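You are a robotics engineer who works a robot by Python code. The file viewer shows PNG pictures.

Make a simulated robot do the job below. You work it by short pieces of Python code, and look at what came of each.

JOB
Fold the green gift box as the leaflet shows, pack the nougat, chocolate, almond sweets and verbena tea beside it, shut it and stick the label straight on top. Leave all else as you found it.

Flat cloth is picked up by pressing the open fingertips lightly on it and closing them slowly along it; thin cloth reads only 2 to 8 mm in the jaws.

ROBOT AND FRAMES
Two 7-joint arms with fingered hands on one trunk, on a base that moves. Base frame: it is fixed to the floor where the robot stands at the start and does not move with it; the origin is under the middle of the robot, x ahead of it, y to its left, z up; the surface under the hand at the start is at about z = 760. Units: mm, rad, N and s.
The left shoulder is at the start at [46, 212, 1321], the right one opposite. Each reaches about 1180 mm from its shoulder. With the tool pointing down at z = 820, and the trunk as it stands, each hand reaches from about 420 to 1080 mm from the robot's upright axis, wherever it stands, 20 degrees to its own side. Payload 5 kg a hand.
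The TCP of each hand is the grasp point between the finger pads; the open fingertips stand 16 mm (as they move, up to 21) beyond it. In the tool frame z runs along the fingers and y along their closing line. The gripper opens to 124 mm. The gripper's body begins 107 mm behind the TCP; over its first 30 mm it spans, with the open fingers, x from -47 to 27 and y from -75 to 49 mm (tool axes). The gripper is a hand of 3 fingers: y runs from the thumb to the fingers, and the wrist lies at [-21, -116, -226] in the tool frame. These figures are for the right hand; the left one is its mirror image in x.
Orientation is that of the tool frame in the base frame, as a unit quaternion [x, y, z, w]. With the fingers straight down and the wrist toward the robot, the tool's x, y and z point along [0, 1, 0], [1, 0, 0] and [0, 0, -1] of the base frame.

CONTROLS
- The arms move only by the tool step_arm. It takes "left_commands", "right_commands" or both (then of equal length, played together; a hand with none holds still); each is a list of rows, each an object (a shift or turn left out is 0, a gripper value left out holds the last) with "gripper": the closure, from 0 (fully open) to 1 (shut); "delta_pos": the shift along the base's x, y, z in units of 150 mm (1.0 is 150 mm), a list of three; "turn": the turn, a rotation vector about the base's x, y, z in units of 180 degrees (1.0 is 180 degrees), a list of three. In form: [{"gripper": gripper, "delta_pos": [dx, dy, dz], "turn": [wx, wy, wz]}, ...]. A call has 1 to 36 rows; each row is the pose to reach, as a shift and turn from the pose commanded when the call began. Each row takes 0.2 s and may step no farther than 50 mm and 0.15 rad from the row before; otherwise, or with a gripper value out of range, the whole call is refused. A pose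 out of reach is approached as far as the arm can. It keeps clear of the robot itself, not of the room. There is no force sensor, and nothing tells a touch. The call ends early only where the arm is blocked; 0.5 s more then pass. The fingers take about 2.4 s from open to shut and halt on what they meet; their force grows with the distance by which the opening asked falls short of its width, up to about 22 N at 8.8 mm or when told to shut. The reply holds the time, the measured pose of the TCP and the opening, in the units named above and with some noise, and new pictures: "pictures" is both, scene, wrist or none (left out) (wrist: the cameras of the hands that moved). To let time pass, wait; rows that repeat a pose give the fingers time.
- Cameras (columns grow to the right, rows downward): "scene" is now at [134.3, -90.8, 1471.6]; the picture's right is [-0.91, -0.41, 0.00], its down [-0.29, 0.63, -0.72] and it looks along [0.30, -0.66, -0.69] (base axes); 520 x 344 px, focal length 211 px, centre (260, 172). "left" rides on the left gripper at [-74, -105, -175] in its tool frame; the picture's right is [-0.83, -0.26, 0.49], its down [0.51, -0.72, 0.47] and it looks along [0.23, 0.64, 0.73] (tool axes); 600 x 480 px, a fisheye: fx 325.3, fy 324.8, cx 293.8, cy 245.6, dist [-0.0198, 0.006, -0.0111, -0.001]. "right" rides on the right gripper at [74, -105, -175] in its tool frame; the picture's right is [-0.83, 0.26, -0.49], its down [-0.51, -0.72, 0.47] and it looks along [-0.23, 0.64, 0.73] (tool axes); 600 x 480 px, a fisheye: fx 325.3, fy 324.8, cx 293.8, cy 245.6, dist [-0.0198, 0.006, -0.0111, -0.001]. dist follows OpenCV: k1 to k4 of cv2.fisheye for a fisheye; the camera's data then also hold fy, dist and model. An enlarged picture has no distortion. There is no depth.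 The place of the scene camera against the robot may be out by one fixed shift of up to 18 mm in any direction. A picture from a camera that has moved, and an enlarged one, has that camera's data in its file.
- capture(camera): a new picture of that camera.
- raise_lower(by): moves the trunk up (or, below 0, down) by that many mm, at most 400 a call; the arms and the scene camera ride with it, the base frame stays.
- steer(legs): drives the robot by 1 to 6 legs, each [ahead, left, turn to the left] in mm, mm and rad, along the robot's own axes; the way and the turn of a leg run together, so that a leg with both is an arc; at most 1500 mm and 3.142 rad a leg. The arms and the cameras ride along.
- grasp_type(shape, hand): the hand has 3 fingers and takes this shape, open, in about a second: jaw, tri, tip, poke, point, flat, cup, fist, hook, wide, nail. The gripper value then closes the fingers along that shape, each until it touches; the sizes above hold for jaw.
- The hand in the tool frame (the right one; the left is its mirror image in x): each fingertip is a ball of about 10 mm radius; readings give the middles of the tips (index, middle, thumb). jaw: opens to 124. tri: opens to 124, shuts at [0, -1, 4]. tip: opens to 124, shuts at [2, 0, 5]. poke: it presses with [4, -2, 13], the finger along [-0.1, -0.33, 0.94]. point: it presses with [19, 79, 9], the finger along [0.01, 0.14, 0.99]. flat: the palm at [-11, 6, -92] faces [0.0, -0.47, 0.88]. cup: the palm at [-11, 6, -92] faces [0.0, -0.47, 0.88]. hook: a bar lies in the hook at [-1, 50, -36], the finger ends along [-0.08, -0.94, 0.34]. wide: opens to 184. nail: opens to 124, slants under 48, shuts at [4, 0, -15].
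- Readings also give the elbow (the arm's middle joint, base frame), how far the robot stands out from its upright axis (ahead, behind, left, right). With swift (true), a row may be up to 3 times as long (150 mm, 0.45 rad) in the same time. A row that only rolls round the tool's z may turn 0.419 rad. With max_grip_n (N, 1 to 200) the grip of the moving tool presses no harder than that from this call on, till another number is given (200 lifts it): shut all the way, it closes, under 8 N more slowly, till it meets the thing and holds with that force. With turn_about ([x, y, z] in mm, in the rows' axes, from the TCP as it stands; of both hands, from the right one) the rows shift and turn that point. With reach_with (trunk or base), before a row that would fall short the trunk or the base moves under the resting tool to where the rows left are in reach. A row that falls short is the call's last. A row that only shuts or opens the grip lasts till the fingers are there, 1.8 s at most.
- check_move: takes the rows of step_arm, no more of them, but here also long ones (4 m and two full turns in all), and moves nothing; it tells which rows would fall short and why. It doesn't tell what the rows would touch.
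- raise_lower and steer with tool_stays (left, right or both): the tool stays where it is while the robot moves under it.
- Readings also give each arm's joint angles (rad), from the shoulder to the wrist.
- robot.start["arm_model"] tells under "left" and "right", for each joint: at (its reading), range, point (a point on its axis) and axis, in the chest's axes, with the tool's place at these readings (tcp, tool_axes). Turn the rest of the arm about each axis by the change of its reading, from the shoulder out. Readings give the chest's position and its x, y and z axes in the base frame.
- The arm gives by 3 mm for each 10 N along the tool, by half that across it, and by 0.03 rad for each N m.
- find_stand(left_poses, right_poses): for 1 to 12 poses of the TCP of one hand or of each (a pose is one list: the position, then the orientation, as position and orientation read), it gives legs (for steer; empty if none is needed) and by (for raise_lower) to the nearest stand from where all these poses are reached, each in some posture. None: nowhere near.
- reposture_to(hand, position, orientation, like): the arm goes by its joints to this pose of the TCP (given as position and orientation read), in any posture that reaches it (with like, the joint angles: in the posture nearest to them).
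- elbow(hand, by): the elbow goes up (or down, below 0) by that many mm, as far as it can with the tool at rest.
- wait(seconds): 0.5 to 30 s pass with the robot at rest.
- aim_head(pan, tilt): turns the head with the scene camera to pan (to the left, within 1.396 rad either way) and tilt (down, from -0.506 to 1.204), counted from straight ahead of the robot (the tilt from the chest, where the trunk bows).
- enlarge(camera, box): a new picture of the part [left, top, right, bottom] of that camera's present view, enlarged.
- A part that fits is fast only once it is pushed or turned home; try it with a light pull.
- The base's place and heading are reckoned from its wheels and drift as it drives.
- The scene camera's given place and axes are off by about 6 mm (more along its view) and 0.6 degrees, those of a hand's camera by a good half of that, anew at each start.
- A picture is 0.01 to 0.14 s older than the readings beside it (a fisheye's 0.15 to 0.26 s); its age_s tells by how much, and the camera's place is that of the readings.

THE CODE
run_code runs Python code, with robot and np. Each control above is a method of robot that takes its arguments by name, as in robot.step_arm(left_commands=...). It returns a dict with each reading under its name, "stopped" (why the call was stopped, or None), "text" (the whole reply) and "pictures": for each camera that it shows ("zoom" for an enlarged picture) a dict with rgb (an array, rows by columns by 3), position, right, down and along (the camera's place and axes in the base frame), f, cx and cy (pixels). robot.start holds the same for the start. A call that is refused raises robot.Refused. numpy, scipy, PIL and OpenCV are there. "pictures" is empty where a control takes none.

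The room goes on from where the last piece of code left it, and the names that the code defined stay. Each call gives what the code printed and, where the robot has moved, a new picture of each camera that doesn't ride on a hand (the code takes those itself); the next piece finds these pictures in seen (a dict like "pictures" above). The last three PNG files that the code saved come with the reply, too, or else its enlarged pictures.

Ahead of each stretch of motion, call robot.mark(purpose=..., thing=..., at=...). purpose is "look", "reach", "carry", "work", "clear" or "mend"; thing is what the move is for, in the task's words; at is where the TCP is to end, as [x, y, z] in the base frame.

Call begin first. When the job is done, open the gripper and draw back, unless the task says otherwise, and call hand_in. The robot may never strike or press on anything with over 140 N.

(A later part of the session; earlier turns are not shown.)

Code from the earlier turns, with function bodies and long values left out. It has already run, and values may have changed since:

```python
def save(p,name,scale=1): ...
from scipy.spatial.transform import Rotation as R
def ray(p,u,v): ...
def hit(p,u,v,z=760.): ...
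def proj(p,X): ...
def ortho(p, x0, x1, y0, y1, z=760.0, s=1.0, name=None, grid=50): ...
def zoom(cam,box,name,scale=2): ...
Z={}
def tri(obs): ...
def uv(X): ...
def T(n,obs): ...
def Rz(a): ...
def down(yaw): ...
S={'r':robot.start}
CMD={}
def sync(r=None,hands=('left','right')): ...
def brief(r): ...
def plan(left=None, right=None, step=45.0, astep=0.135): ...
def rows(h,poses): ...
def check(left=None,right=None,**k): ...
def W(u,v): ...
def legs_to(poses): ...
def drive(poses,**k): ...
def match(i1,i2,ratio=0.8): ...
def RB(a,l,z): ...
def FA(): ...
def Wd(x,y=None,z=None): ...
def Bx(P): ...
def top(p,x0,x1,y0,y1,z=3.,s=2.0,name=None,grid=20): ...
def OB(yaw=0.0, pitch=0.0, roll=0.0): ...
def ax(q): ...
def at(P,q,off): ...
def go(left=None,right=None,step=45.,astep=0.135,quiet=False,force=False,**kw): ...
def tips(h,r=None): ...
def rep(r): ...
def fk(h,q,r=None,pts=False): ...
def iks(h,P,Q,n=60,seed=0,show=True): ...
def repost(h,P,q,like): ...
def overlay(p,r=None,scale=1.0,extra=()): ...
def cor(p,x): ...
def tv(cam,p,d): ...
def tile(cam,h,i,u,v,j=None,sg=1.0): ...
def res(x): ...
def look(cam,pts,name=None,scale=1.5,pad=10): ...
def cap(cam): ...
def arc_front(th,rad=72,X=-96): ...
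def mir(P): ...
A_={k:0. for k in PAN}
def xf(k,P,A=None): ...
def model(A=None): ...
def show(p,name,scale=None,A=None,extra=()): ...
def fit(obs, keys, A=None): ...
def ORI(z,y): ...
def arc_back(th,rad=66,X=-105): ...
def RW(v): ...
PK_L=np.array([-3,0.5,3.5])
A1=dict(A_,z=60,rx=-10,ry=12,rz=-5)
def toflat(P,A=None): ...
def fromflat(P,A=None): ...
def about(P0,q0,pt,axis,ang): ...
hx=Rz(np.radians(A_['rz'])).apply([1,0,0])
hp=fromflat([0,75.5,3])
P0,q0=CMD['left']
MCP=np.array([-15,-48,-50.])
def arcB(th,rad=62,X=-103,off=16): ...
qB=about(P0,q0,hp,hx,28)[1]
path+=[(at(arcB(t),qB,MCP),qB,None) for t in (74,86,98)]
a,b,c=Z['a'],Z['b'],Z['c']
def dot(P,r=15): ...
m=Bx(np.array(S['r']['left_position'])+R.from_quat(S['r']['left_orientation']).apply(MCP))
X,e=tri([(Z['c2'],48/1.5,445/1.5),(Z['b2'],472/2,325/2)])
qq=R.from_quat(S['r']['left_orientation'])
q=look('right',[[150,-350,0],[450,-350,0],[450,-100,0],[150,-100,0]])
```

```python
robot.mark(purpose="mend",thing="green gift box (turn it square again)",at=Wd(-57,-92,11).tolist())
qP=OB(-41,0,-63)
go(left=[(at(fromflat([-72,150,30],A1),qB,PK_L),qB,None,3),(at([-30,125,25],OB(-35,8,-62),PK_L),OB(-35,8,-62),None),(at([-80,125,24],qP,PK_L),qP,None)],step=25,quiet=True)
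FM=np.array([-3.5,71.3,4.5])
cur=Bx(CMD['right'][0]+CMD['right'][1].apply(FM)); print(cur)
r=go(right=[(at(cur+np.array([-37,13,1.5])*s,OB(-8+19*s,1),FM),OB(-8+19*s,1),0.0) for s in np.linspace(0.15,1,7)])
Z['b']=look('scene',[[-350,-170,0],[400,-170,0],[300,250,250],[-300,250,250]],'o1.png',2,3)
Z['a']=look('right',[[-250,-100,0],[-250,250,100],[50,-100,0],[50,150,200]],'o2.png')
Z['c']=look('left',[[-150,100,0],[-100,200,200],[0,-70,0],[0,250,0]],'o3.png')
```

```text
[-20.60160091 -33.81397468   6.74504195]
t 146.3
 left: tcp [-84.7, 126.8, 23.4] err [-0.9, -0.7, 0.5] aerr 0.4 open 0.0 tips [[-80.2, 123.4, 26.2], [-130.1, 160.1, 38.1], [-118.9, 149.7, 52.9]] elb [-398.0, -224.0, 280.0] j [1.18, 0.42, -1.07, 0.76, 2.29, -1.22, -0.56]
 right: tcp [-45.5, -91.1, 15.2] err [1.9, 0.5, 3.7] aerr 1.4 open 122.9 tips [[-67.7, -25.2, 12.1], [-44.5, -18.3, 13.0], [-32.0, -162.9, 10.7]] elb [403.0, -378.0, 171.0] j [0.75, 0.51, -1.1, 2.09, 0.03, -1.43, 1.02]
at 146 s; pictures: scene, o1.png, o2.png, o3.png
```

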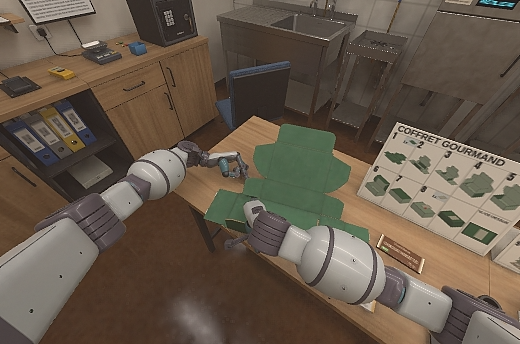

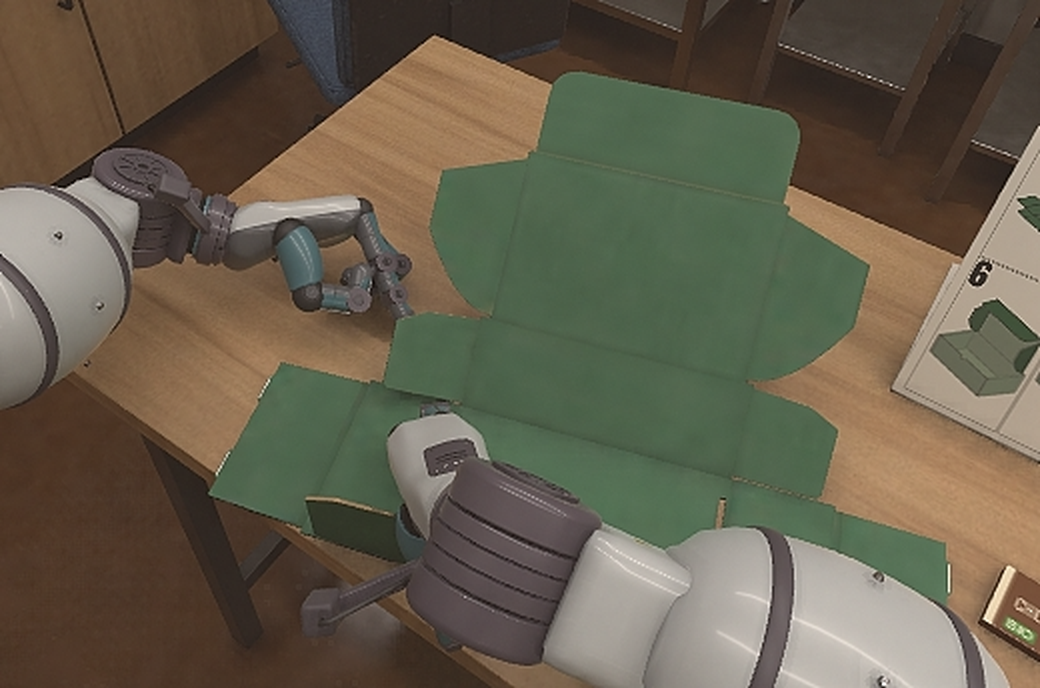

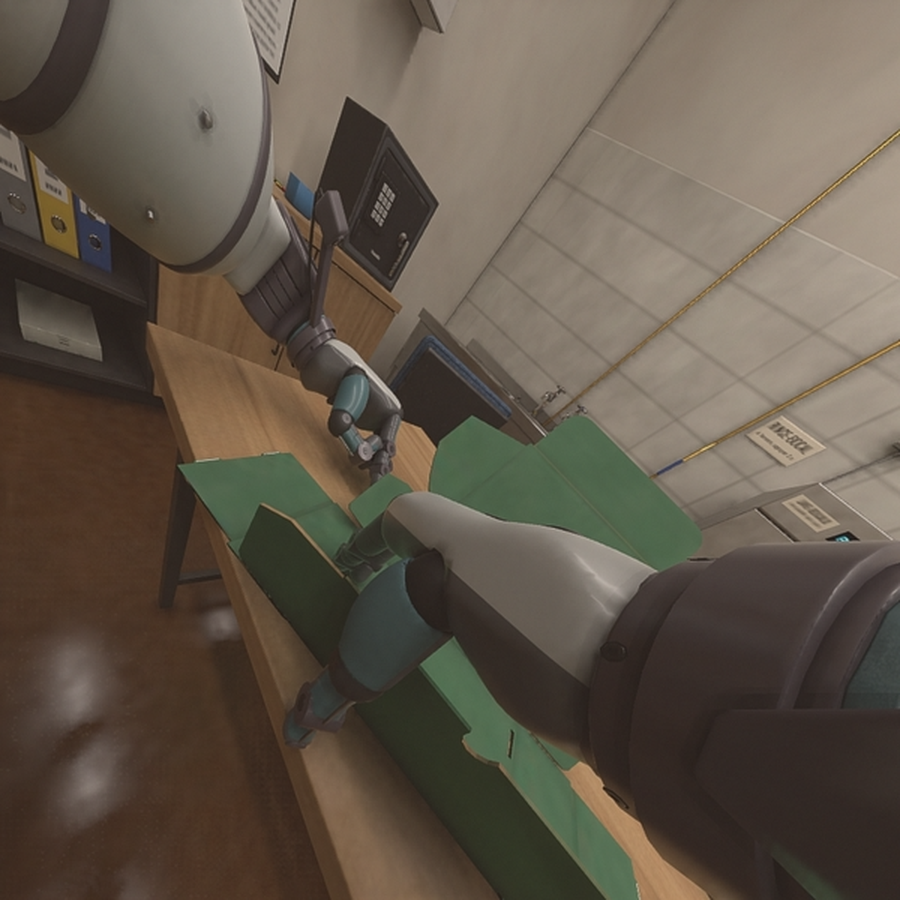

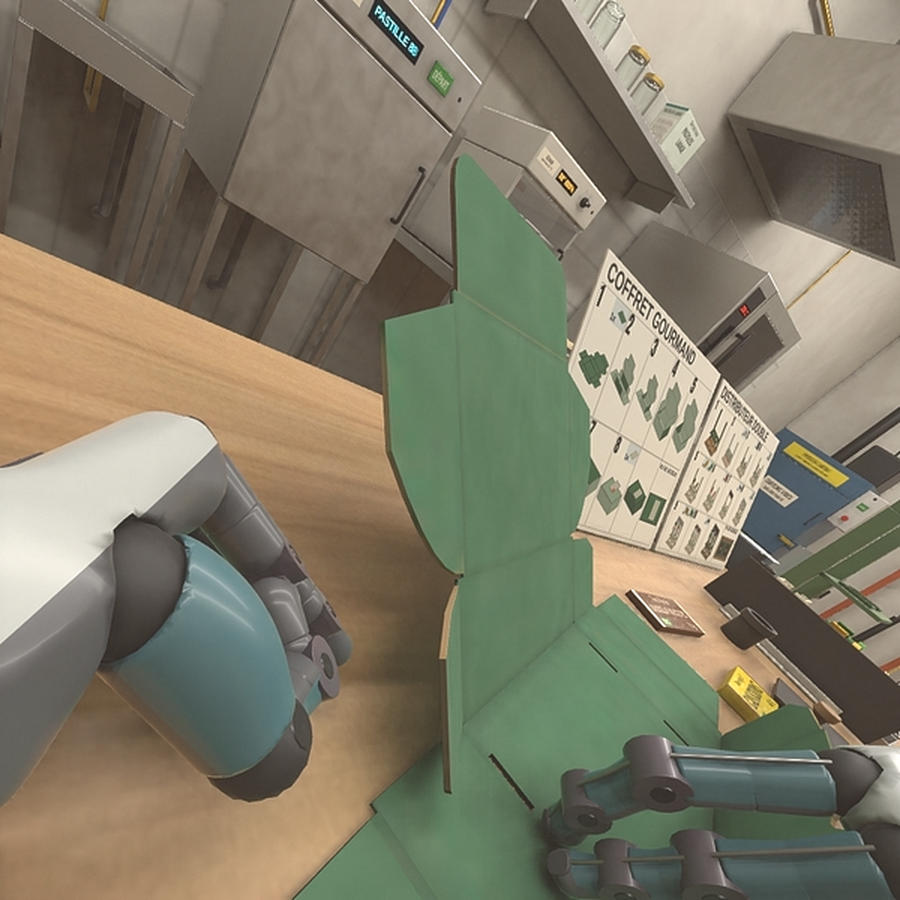

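```python
a,b,c=Z['a'],Z['b'],Z['c']
A1.update(z=0,rx=0,ry=0,B=50,lid=0,eBL=15,rz=-16,SR=0,SL=0)
fit([(c,1.5,(444,657),'eBL',(-188,138,0)),(c,1.5,(386,321),'dL',(-181,274,0)),(c,1.5,(511,781),'base',(-113.5,40.5,1.2)),(c,1.5,(454,292),'lid',(-110,304,0)),(c,1.5,(457,584),'B',(-117,156,0)),(c,1.5,(371,803),'SL',(-201,77,1.2)),(c,1.5,(604,657),'base',(113.5,40.5,1.2)),
     (b,2,(397,320),'eBL',(-188,138,0)),(b,2,(281,363),'IL',(-286,71,1.2)),(b,2,(209,494),'IL',(-286,-71,1.2)),(b,2,(442,171),'dL',(-181,274,0)),(b,2,(722,514),'base',(113.5,40.5,1.2)),(b,2,(869,266),'dR',(181,274,0)),(b,2,(946,544),'IR',(286,71,1.2)),(b,2,(838,431),'eBR',(188,138,0)),(b,2,(529,152),'lid',(-110,304,0)),(b,2,(789,207),'lid',(110,304,0)),
     (a,1.5,(177,464),'IL',(-286,-71,1.2)),(a,1.5,(290,453),'IL',(-286,71,1.2)),(a,1.5,(261,504),'eFL',(-187.6,-139.5,0)),(a,1.5,(471,416),'dL',(-181,274,0))],['x','y','rz','F','B','lid','eBL','dL'],A1)
print(toflat(tips('left'),A1).round(),toflat(tips('right'),A1).round(),xf('IR',(286,-71),A1).round(),xf('base',(-117,-75),A1).round())
```

```text
{'x': 60.9, 'y': -64.8, 'rz': -17.4, 'F': 85.8, 'B': 42.3, 'lid': 1.4, 'eBL': 20.5, 'dL': 2.2} res [0.7 3.3 2.  1.7 2.1 2.2 2.  1.6 0.9 3.1 1.8 2.5 1.7 0.7 1.6 2.9 1.6 1.6
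 4.5 0.2 5.3]
[[-191.  137.   26.]
 [-250.  157.   38.]
 [-236.  151.   53.]] [[-135.   -1.   12.]
 [-114.   13.   13.]
 [ -59. -121.   11.]] [ 312. -218.    2.] [ -73. -101.    2.]
at 146 s; pictures: none, as the robot has not moved
```

```python
A_.update(A1)
robot.mark(purpose="mend",thing="green gift box (turn it square again)",at=Wd(70,-95,55).tolist())
q1=OB(-17.4,3); g1=fromflat([45,-79,52])
r=go(right=[(Wd(-40,-95,60),OB(5,2),0.1),(Wd(30,-125,62),OB(-12,3),0.4),(Wd(g1),q1,0.6),(Wd(g1),q1,1.0,5)],
     left=[(at([-130,135,27],OB(-35,0,-63),PK_L),OB(-35,0,-63),None),(at([-205,140,28],OB(-25,0,-63),PK_L),OB(-25,0,-63),None)],max_grip_n=20,quiet=True)
g2=np.array([25+45,-15-79,53])
r=go(right=[(Wd(g1+(g2-g1)*s),OB(-17.4+23*min(1,s*1.3),3),1.0) for s in np.linspace(0.12,1,8)])
Z['b']=look('scene',[[-350,-170,0],[400,-170,0],[300,250,250],[-300,250,250]],'o1.png',2,3)
Z['a']=look('right',[[-250,-100,0],[-250,250,100],[50,-100,0],[50,150,200]],'o2.png')
Z['c']=look('left',[[-150,100,0],[-100,200,200],[0,-70,0],[0,250,0]],'o3.png')
```

```text
t 153.0
 left: tcp [-210.9, 142.0, 27.0] err [-1.7, 0.5, 0.1] aerr 0.2 open 0.0 tips [[-205.7, 139.9, 29.9], [-263.8, 161.6, 41.4], [-250.2, 154.8, 56.3]] elb [-483.0, -282.0, 280.0] j [1.09, 0.62, -0.99, 0.89, 2.37, -1.06, -0.51]
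 right: tcp [70.9, -94.0, 53.5] err [0.9, 0.0, 0.5] aerr 0.3 open 0.2 tips [[58.9, -89.9, 49.3], [85.3, -85.7, 49.7], [70.7, -106.3, 49.7]] elb [496.0, -410.0, 220.0] j [0.69, 0.74, -0.98, 2.25, 0.12, -1.4, 1.06]
at 153 s; pictures: scene, o1.png, o2.png, o3.png
```

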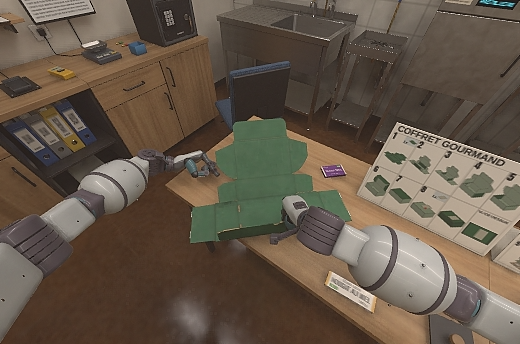

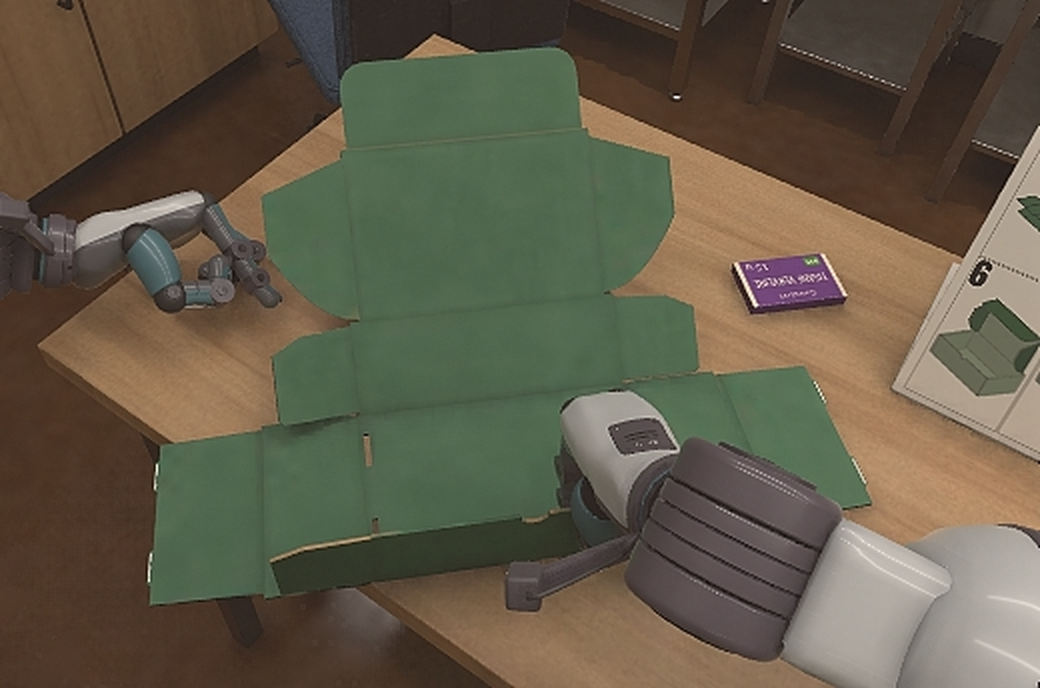

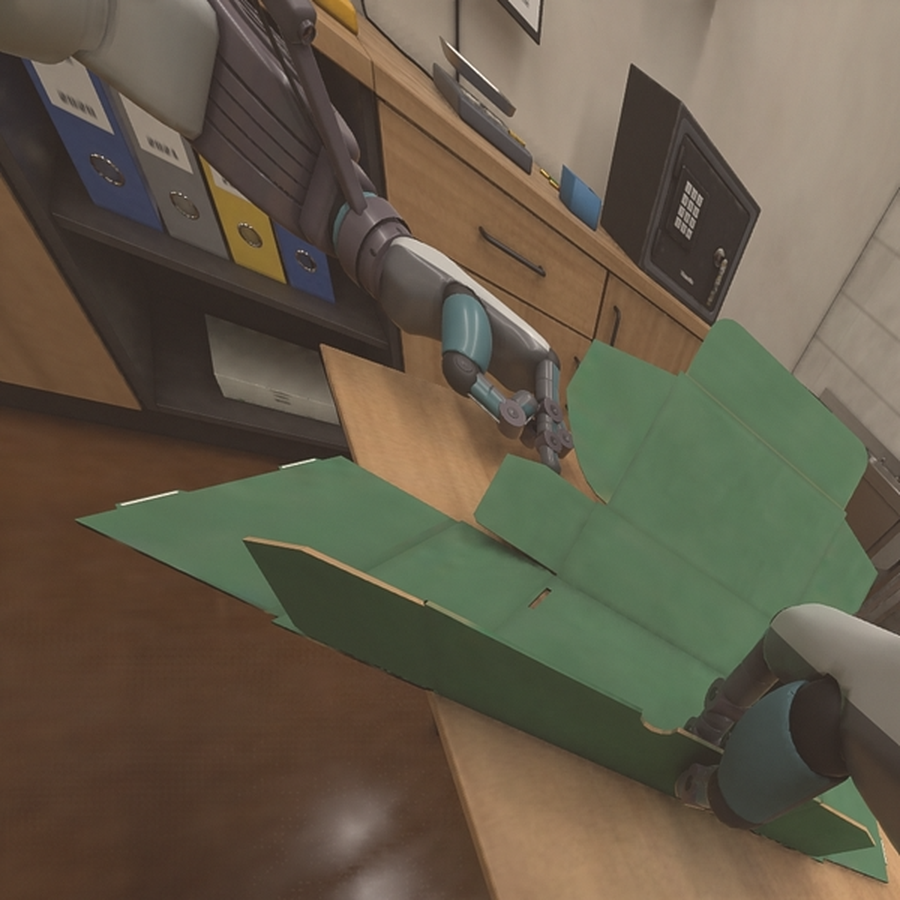

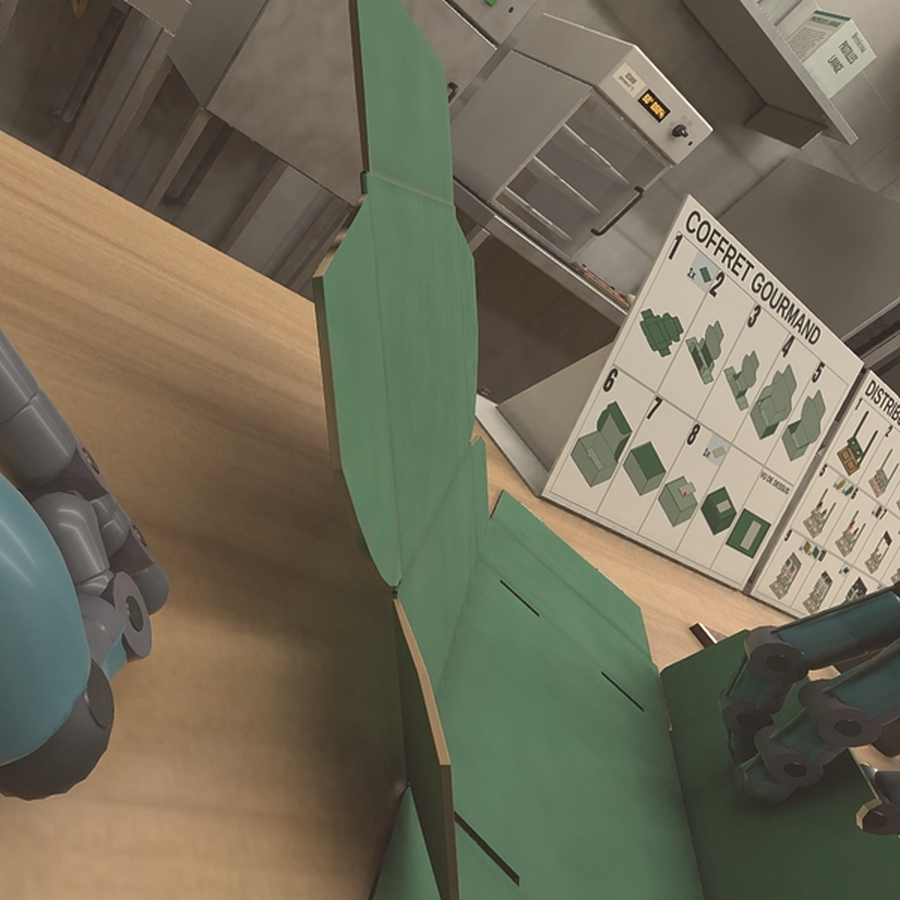

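```python
a,b,c=Z['a'],Z['b'],Z['c']
A1.update(x=20,y=-20,rz=6)
fit([(c,1.5,(446,766),'eBL',(-188,138,0)),(c,1.5,(318,277),'dL',(-181,274,0)),(c,1.5,(366,173),'lid',(-110,304,0)),(c,1.5,(396,598),'B',(-117,156,0)),(c,1.5,(519,598),'base',(113.5,40.5,1.2)),(c,1.5,(622,691),'base',(113.5,-40.5,1.2)),
     (b,2,(273,357),'eBL',(-188,138,0)),(b,2,(161,445),'IL',(-286,71,1.2)),(b,2,(150,604),'IL',(-286,-71,1.2)),(b,2,(262,196),'dL',(-181,274,0)),(b,2,(368,450),'base',(-113.5,40.5,1.2)),(b,2,(669,158),'dR',(181,274,0)),(b,2,(805,367),'IR',(286,71,1.2)),(b,2,(873,503),'IR',(286,-71,1.2)),(b,2,(693,306),'eBR',(188,138,0)),
     (a,1.5,(76,521),'IL',(-286,-71,1.2)),(a,1.5,(342,457),'IL',(-286,71,1.2)),(a,1.5,(245,540),'eFL',(-187.6,-139.5,0)),(a,1.5,(596,340),'dL',(-181,274,0)),(a,1.5,(540,598),'base',(-113.5,40.5,1.2)),(a,1.5,(427,603),'F',(-117,-157,0))],['x','y','z','rx','ry','rz','F','B','lid','eBL','dL'],A1)
print(toflat(tips('right'),A1).round(),xf('base',(-117,-75),A1).round())
```

```text
{'x': 13.4, 'y': -23.9, 'z': -0.4, 'rx': -1.2, 'ry': 0.1, 'rz': 9.0, 'F': 84.6, 'B': 44.0, 'lid': -0.7, 'eBL': 19.9, 'dL': 2.1} res [1.6 2.4 0.5 2.6 0.3 1.1 1.4 1.7 1.5 2.3 0.6 0.9 1.3 0.8 1.8 1.4 1.6 0.9
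 1.1 1.2 0.8]
[[ 34. -73.  48.]
 [ 61. -73.  48.]
 [ 43. -91.  48.]] [ -90. -116.    4.]
at 153 s; pictures: none, as the robot has not moved
```

```python
r=go(right=[(Wd(72,-90,53),OB(-2,3),1.0,3),(None,None,0.6,3)],quiet=True)
A1.update(x=27,y=-15,rz=1.5,z=0,rx=0,ry=0)
robot.mark(purpose="reach",thing="green gift box (hold the base)",at=Wd(-68,-88,12).tolist())
qH=OB(1,1)
r=go(right=[(Wd(20,-90,58),qH,0.2,3),(at(fromflat([-95,0,42],A1),qH,FM),qH,0.0,4)])
Z['b']=look('scene',[[-350,-170,0],[400,-170,0],[300,250,250],[-300,250,250]],'o1.png',2,3)
Z['a']=look('right',[[-250,-100,0],[-250,250,100],[50,-100,0],[50,150,200]],'o2.png')
Z['c']=look('left',[[-150,100,0],[-100,200,200],[0,-70,0],[0,250,0]],'o3.png')
```

```text
t 157.7
 left: tcp [-211.2, 141.9, 27.0] err [-2.0, 0.5, 0.1] aerr 0.2 open 0.0 tips [[-206.0, 139.8, 29.9], [-264.1, 161.6, 41.4], [-250.5, 154.8, 56.3]] elb [-486.0, -280.0, 281.0] j [1.09, 0.62, -0.99, 0.89, 2.37, -1.06, -0.51]
 right: tcp [-70.3, -88.8, 44.7] err [-0.1, 0.1, -0.6] aerr 0.2 open 118.6 tips [[-80.5, -18.9, 42.7], [-55.9, -17.2, 41.2], [-68.7, -160.3, 40.8]] elb [354.0, -358.0, 158.0] j [0.77, 0.4, -1.09, 2.09, -0.01, -1.63, 1.12]
at 158 s; pictures: scene, o1.png, o2.png, o3.png
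```

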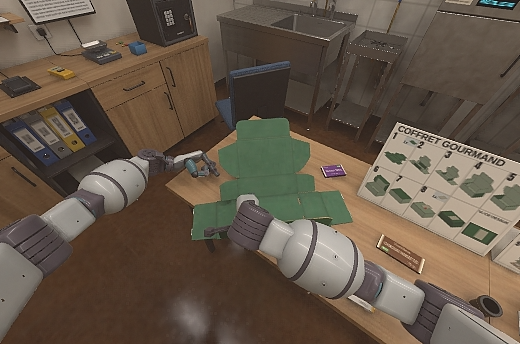

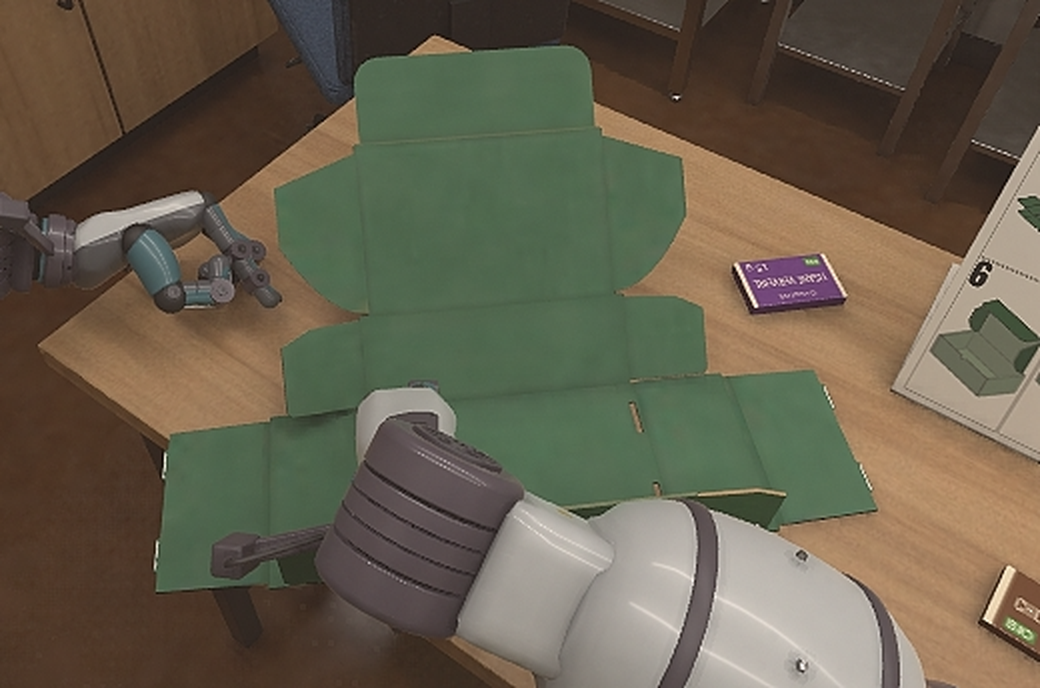

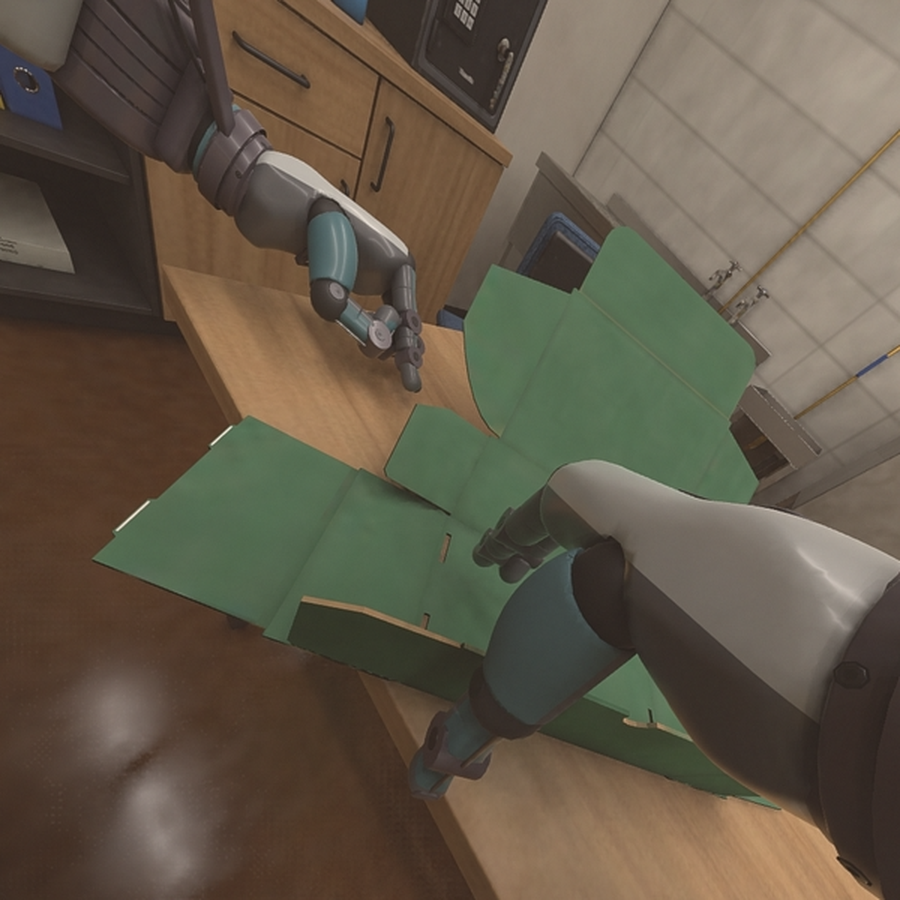

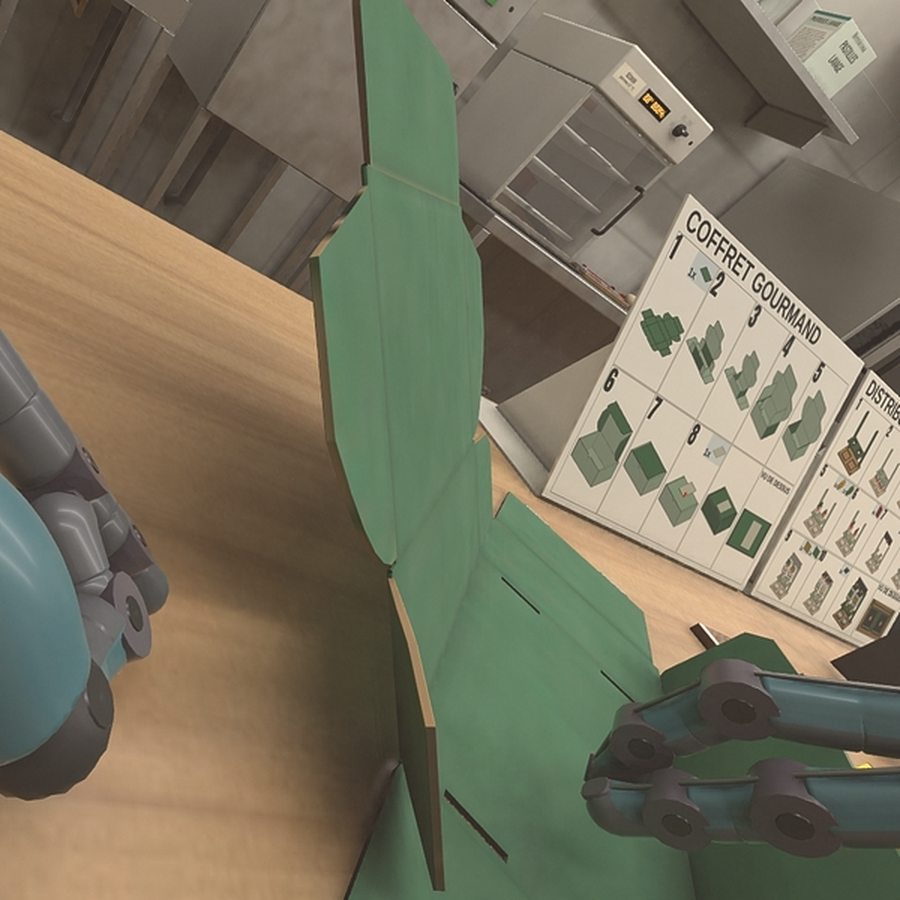

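```python
a,b,c=Z['a'],Z['b'],Z['c']
fit([(c,1.5,(431,727),'eBL',(-188,138,0)),(c,1.5,(314,258),'dL',(-181,274,0)),(c,1.5,(366,166),'lid',(-110,304,0)),(c,1.5,(391,578),'B',(-117,156,0)),(c,1.5,(520,595),'base',(113.5,40.5,1.2)),(c,1.5,(476,826),'base',(-113.5,40.5,1.2)),
     (b,2,(282,348),'eBL',(-188,138,0)),(b,2,(170,434),'IL',(-286,71,1.2)),(b,2,(156,592),'IL',(-286,-71,1.2)),(b,2,(275,188),'dL',(-181,274,0)),(b,2,(635,417),'base',(113.5,40.5,1.2)),(b,2,(682,158),'dR',(181,274,0)),(b,2,(813,371),'IR',(286,71,1.2)),(b,2,(878,511),'IR',(286,-71,1.2)),
     (a,1.5,(92,558),'IL',(-286,-71,1.2)),(a,1.5,(247,417),'IL',(-286,71,1.2)),(a,1.5,(302,599),'eFL',(-187.6,-139.5,0)),(a,1.5,(493,265),'dL',(-181,274,0)),(a,1.5,(446,547),'base',(-113.5,40.5,1.2))],['x','y','rz','F','B','lid','eBL','dL'],A1)
A_.update(A1)
rz=A_['rz']; qH=OB(rz-2,4); qP=OB(rz-46,0,-63)
robot.mark(purpose="reach",thing="green gift box (back wall)",at=at(fromflat([-82,128,24]),qP,PK_L).tolist())
r=go(right=[(at(fromflat([-92,-3,20]),qH,FM),qH,0.0),(at(fromflat([-92,-3,7]),qH,FM),qH,0.0,3)],
     left=[(at(fromflat([-130,150,25]),OB(rz-40,0,-63),PK_L),OB(rz-40,0,-63),None),(at(fromflat([-82,130,24]),qP,PK_L),qP,None,3)],step=30)
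Z['c']=look('left',[[-150,60,0],[-100,160,150],[0,0,0],[0,150,0]]); show(Z['c'],'o3.png')
Z['b']=look('scene',[[-300,-100,0],[100,-100,0],[100,200,150],[-300,200,150]],None,2,3); show(Z['b'],'o1.png')
```

```text
{'x': 16.7, 'y': -22.0, 'rz': 7.3, 'F': 85.7, 'B': 41.6, 'lid': 1.0, 'eBL': 20.5, 'dL': 1.9} res [1.4 2.6 0.3 2.6 2.9 1.5 1.8 0.9 1.8 3.7 0.5 1.6 1.2 0.6 0.4 4.1 1.4 0.6
 0.7]
t 160.0
 left: tcp [-86.4, 96.0, 22.3] err [-1.4, -3.0, -0.6] aerr 0.1 open 0.0 tips [[-81.8, 92.7, 25.2], [-133.1, 127.6, 36.7], [-121.3, 118.4, 51.7]] elb [-436.0, -257.0, 270.0] j [1.11, 0.52, -1.08, 0.95, 2.31, -1.11, -0.5]
 right: tcp [-70.0, -107.7, 12.4] err [1.1, 0.4, 5.9] aerr 1.4 open 117.8 tips [[-85.4, -38.8, 15.6], [-61.6, -34.3, 15.1], [-63.0, -178.4, 3.2]] elb [379.0, -384.0, 156.0] j [0.72, 0.45, -1.16, 2.09, -0.12, -1.49, 1.14]
at 160 s; pictures: scene, o3.png, o1.png
```

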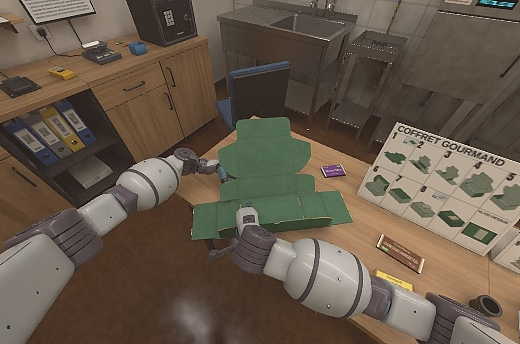

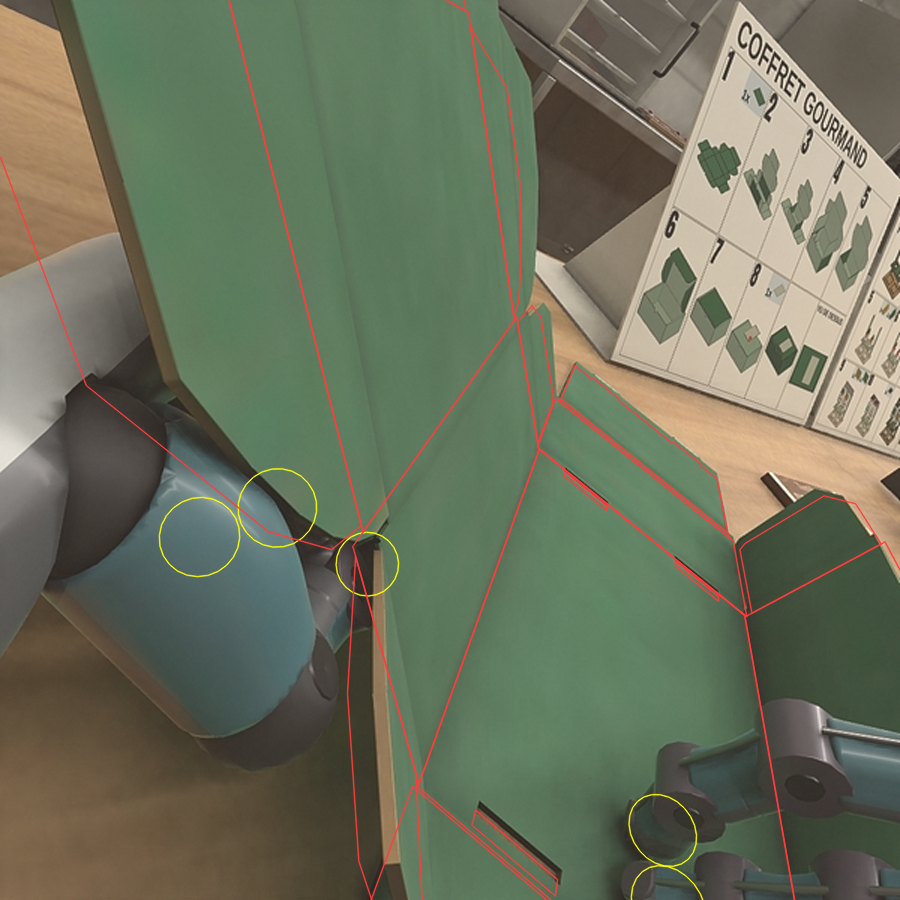

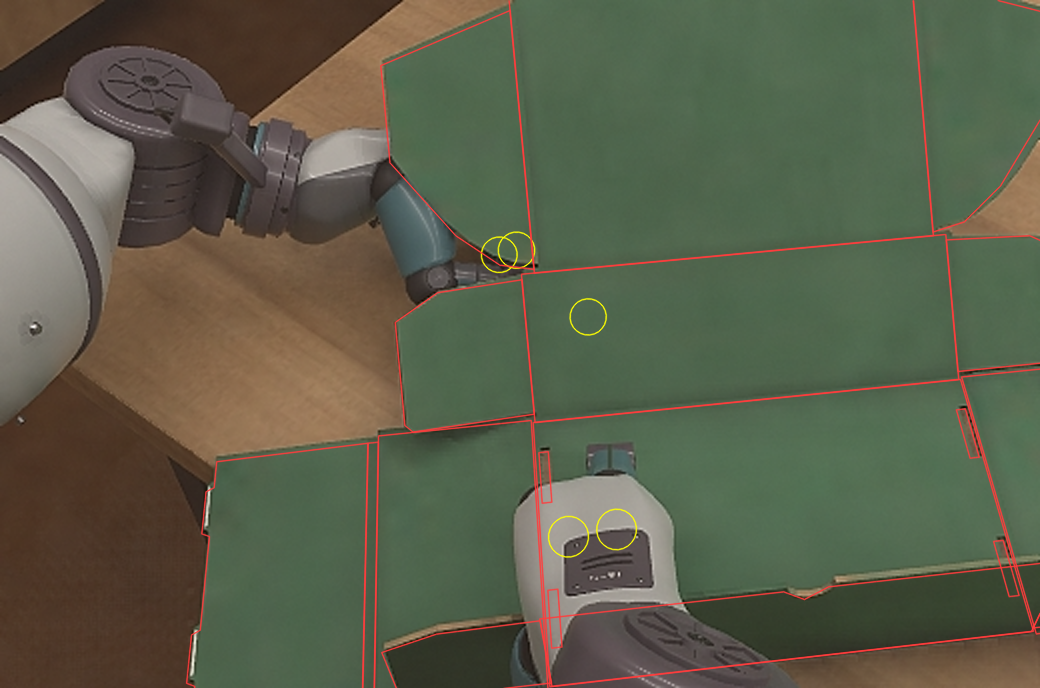

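```python
robot.mark(purpose="work",thing="green gift box (back wall)",at=at(arcB(124,58,-94,11),qP,PK_L).tolist())
r=go(left=[(at(arcB(t,58,X,11),qP,PK_L),qP,None) for t,X in ((42,-78),(52,-76),(62,-76),(72,-78),(82,-82),(92,-87),(102,-92))])
Z['c']=look('left',[[-150,60,0],[-100,100,200],[0,0,0],[0,150,0]]); show(Z['c'],'o3.png',A=dict(A_,B=102))
Z['b']=look('scene',[[-300,-100,0],[320,-100,0],[300,100,300],[-300,100,300]],None,2,3); show(Z['b'],'o1.png',A=dict(A_,B=102))
```

```text
t 162.1
 left: tcp [-89.7, 43.0, 60.8] err [-1.8, 0.1, -0.1] aerr 0.3 open 0.0 tips [[-81.8, 43.1, 62.1], [-136.5, 74.4, 75.2], [-124.7, 65.2, 90.2]] elb [-503.0, -299.0, 279.0] j [1.06, 0.67, -1.08, 1.27, 2.29, -0.99, -0.38]
 right: tcp [-70.5, -108.0, 12.5] err [0.6, 0.1, 6.0] aerr 1.6 open 118.0 tips [[-86.0, -39.2, 16.0], [-61.6, -34.7, 14.9], [-63.1, -180.4, 4.3]] elb [374.0, -384.0, 159.0] j [0.72, 0.46, -1.16, 2.09, -0.12, -1.49, 1.14]
at 162 s; pictures: scene, o3.png, o1.png
```

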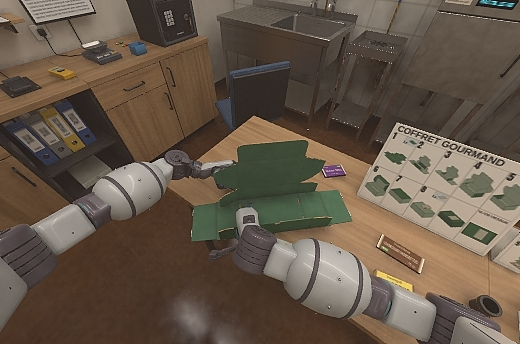

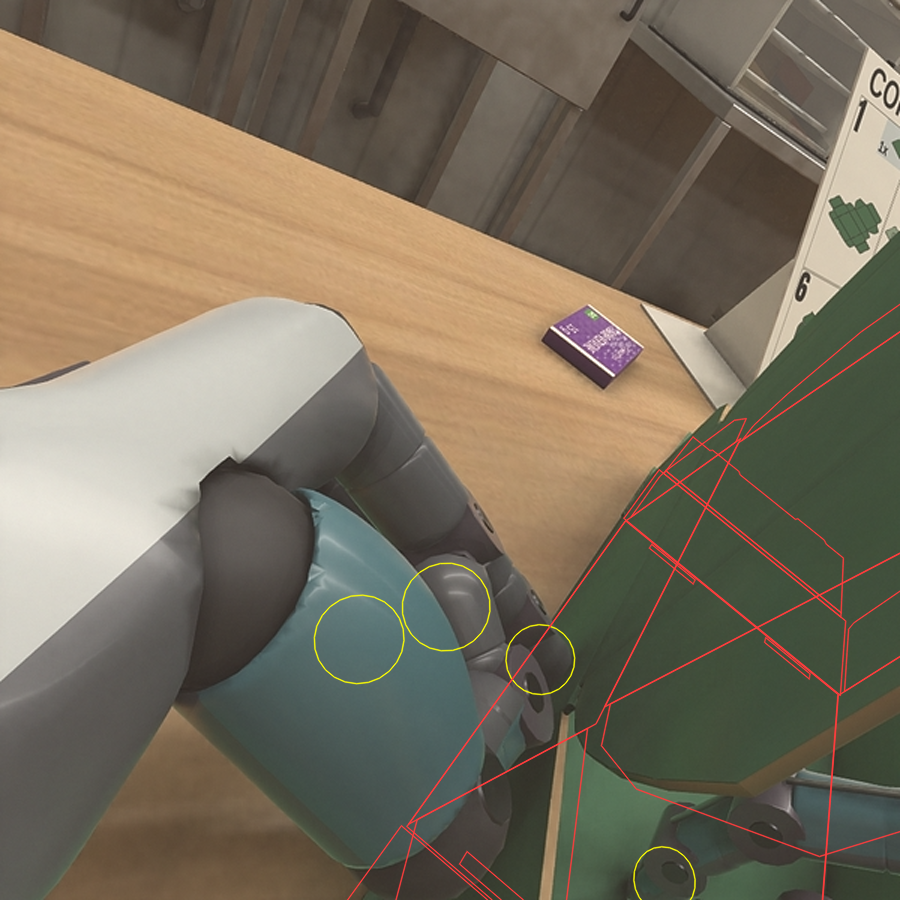

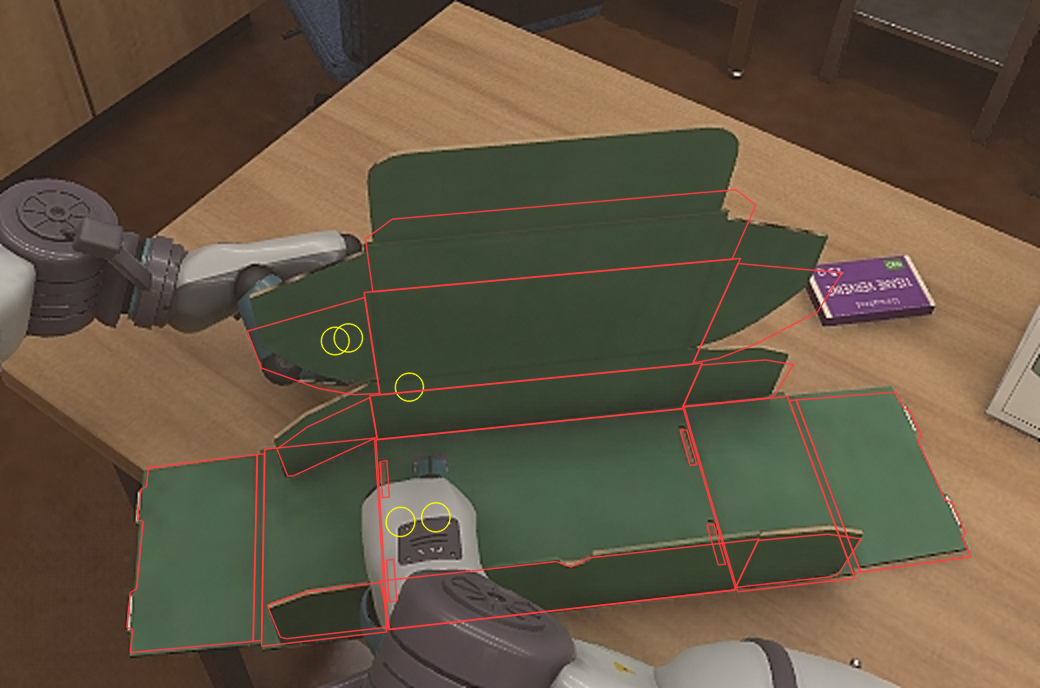

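```python
r=go(left=[(at(arcB(t,58,X,11),qP,PK_L),qP,None) for t,X in ((111,-93),(120,-93),(126,-93),(130,-93))])
Z['c']=look('left',[[-190,60,0],[-180,-30,200],[0,0,0],[0,150,0]]); show(Z['c'],'o3.png',A=dict(A_,B=122,eBL=10))
Z['b']=look('scene',[[-300,-100,0],[320,-100,0],[300,100,300],[-300,100,300]],None,2,3); show(Z['b'],'o1.png',A=dict(A_,B=122,eBL=10))
```

```text
t 163.4
 left: tcp [-86.1, 21.9, 62.7] err [-0.8, 6.5, 9.3] aerr 0.9 open 0.0 tips [[-77.8, 23.5, 64.0], [-133.3, 53.0, 76.8], [-119.9, 44.2, 93.5]] elb [-514.0, -314.0, 279.0] j [1.03, 0.71, -1.08, 1.34, 2.3, -0.94, -0.38]
 right: tcp [-72.5, -109.9, 17.5] err [-1.5, -1.8, 11.0] aerr 3.1 open 122.7 tips [[-88.1, -41.2, 22.9], [-62.9, -36.9, 23.0], [-65.2, -182.1, 7.4]] elb [377.0, -384.0, 155.0] j [0.72, 0.46, -1.17, 2.1, -0.15, -1.49, 1.14]
at 163 s; pictures: scene, o3.png, o1.png
```

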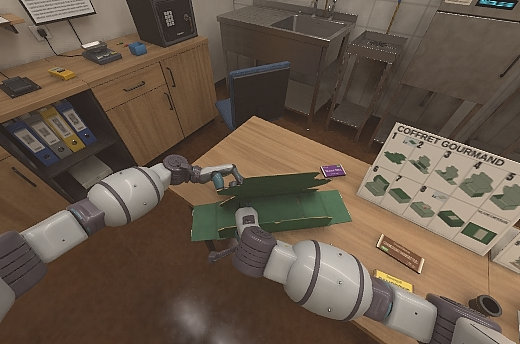

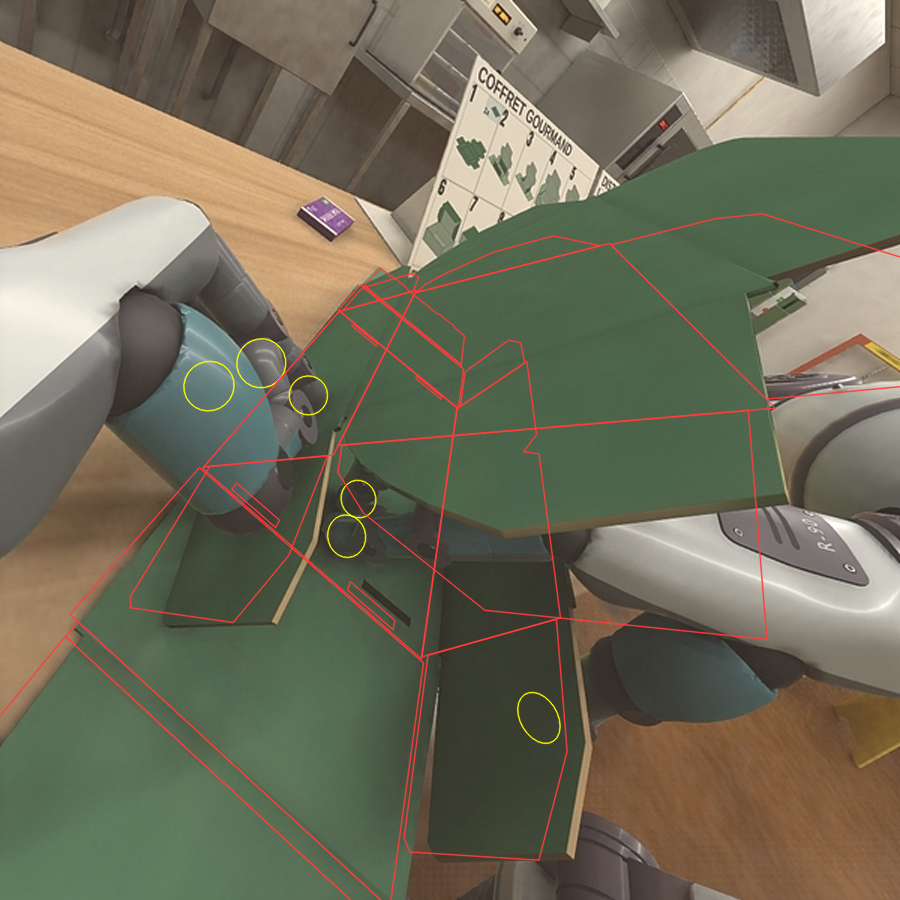

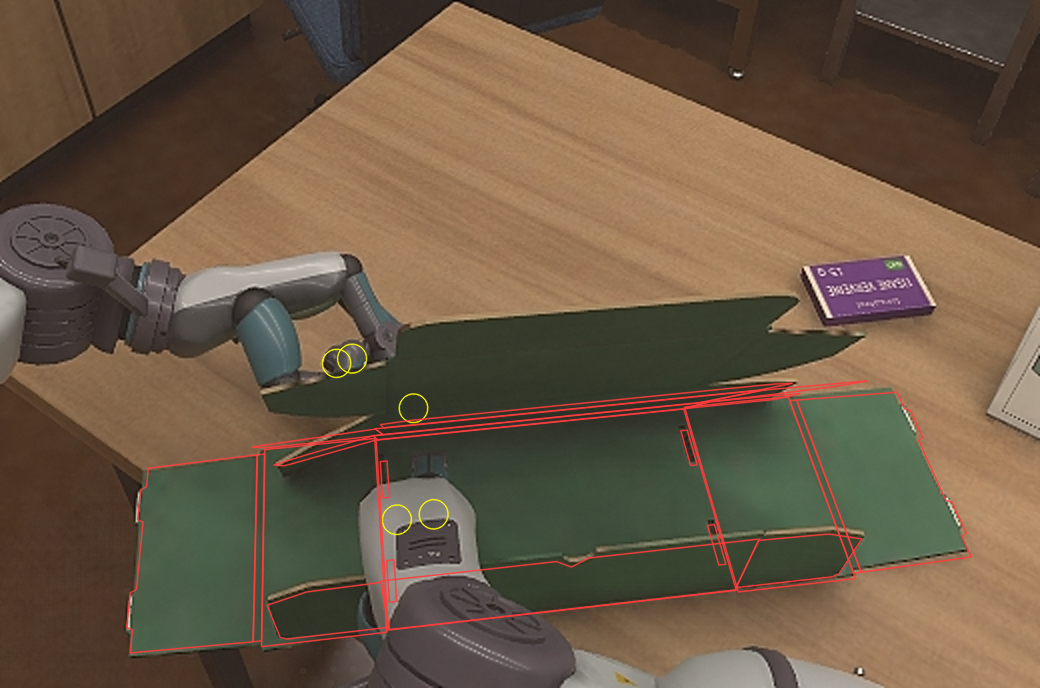

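```python
r=go(right=[(at(fromflat([-92,-3,19]),qH,FM),qH,0.0,3)],left=[(at(arcB(133,58,-93,11)+[0,0,7],qP,PK_L),qP,None,3)])
Z['c']=look('left',[[-190,60,0],[-180,-30,200],[0,0,0],[0,150,0]],'o3.png')
Z['b']=look('scene',[[-300,-100,0],[320,-100,0],[300,100,300],[-300,100,300]],'o1.png',2,3)
Z['a']=look('right',[[-250,-100,0],[-250,150,100],[50,-100,0],[-50,-50,250]],'o2.png')
```

```text
t 165.2
 left: tcp [-85.4, 10.3, 58.4] err [-0.4, -2.4, -0.4] aerr 0.2 open 0.0 tips [[-81.6, 7.2, 61.3], [-132.1, 41.9, 72.9], [-119.2, 30.9, 88.2]] elb [-521.0, -318.0, 280.0] j [1.02, 0.72, -1.09, 1.37, 2.29, -0.93, -0.37]
 right: tcp [-71.7, -107.6, 18.2] err [-0.6, 0.5, -0.3] aerr 0.2 open 116.9 tips [[-87.2, -38.6, 20.0], [-62.8, -34.5, 19.0], [-66.7, -178.3, 11.1]] elb [374.0, -380.0, 155.0] j [0.73, 0.45, -1.14, 2.1, -0.09, -1.52, 1.12]
at 169 s; pictures: scene, o3.png, o1.png, o2.png
```

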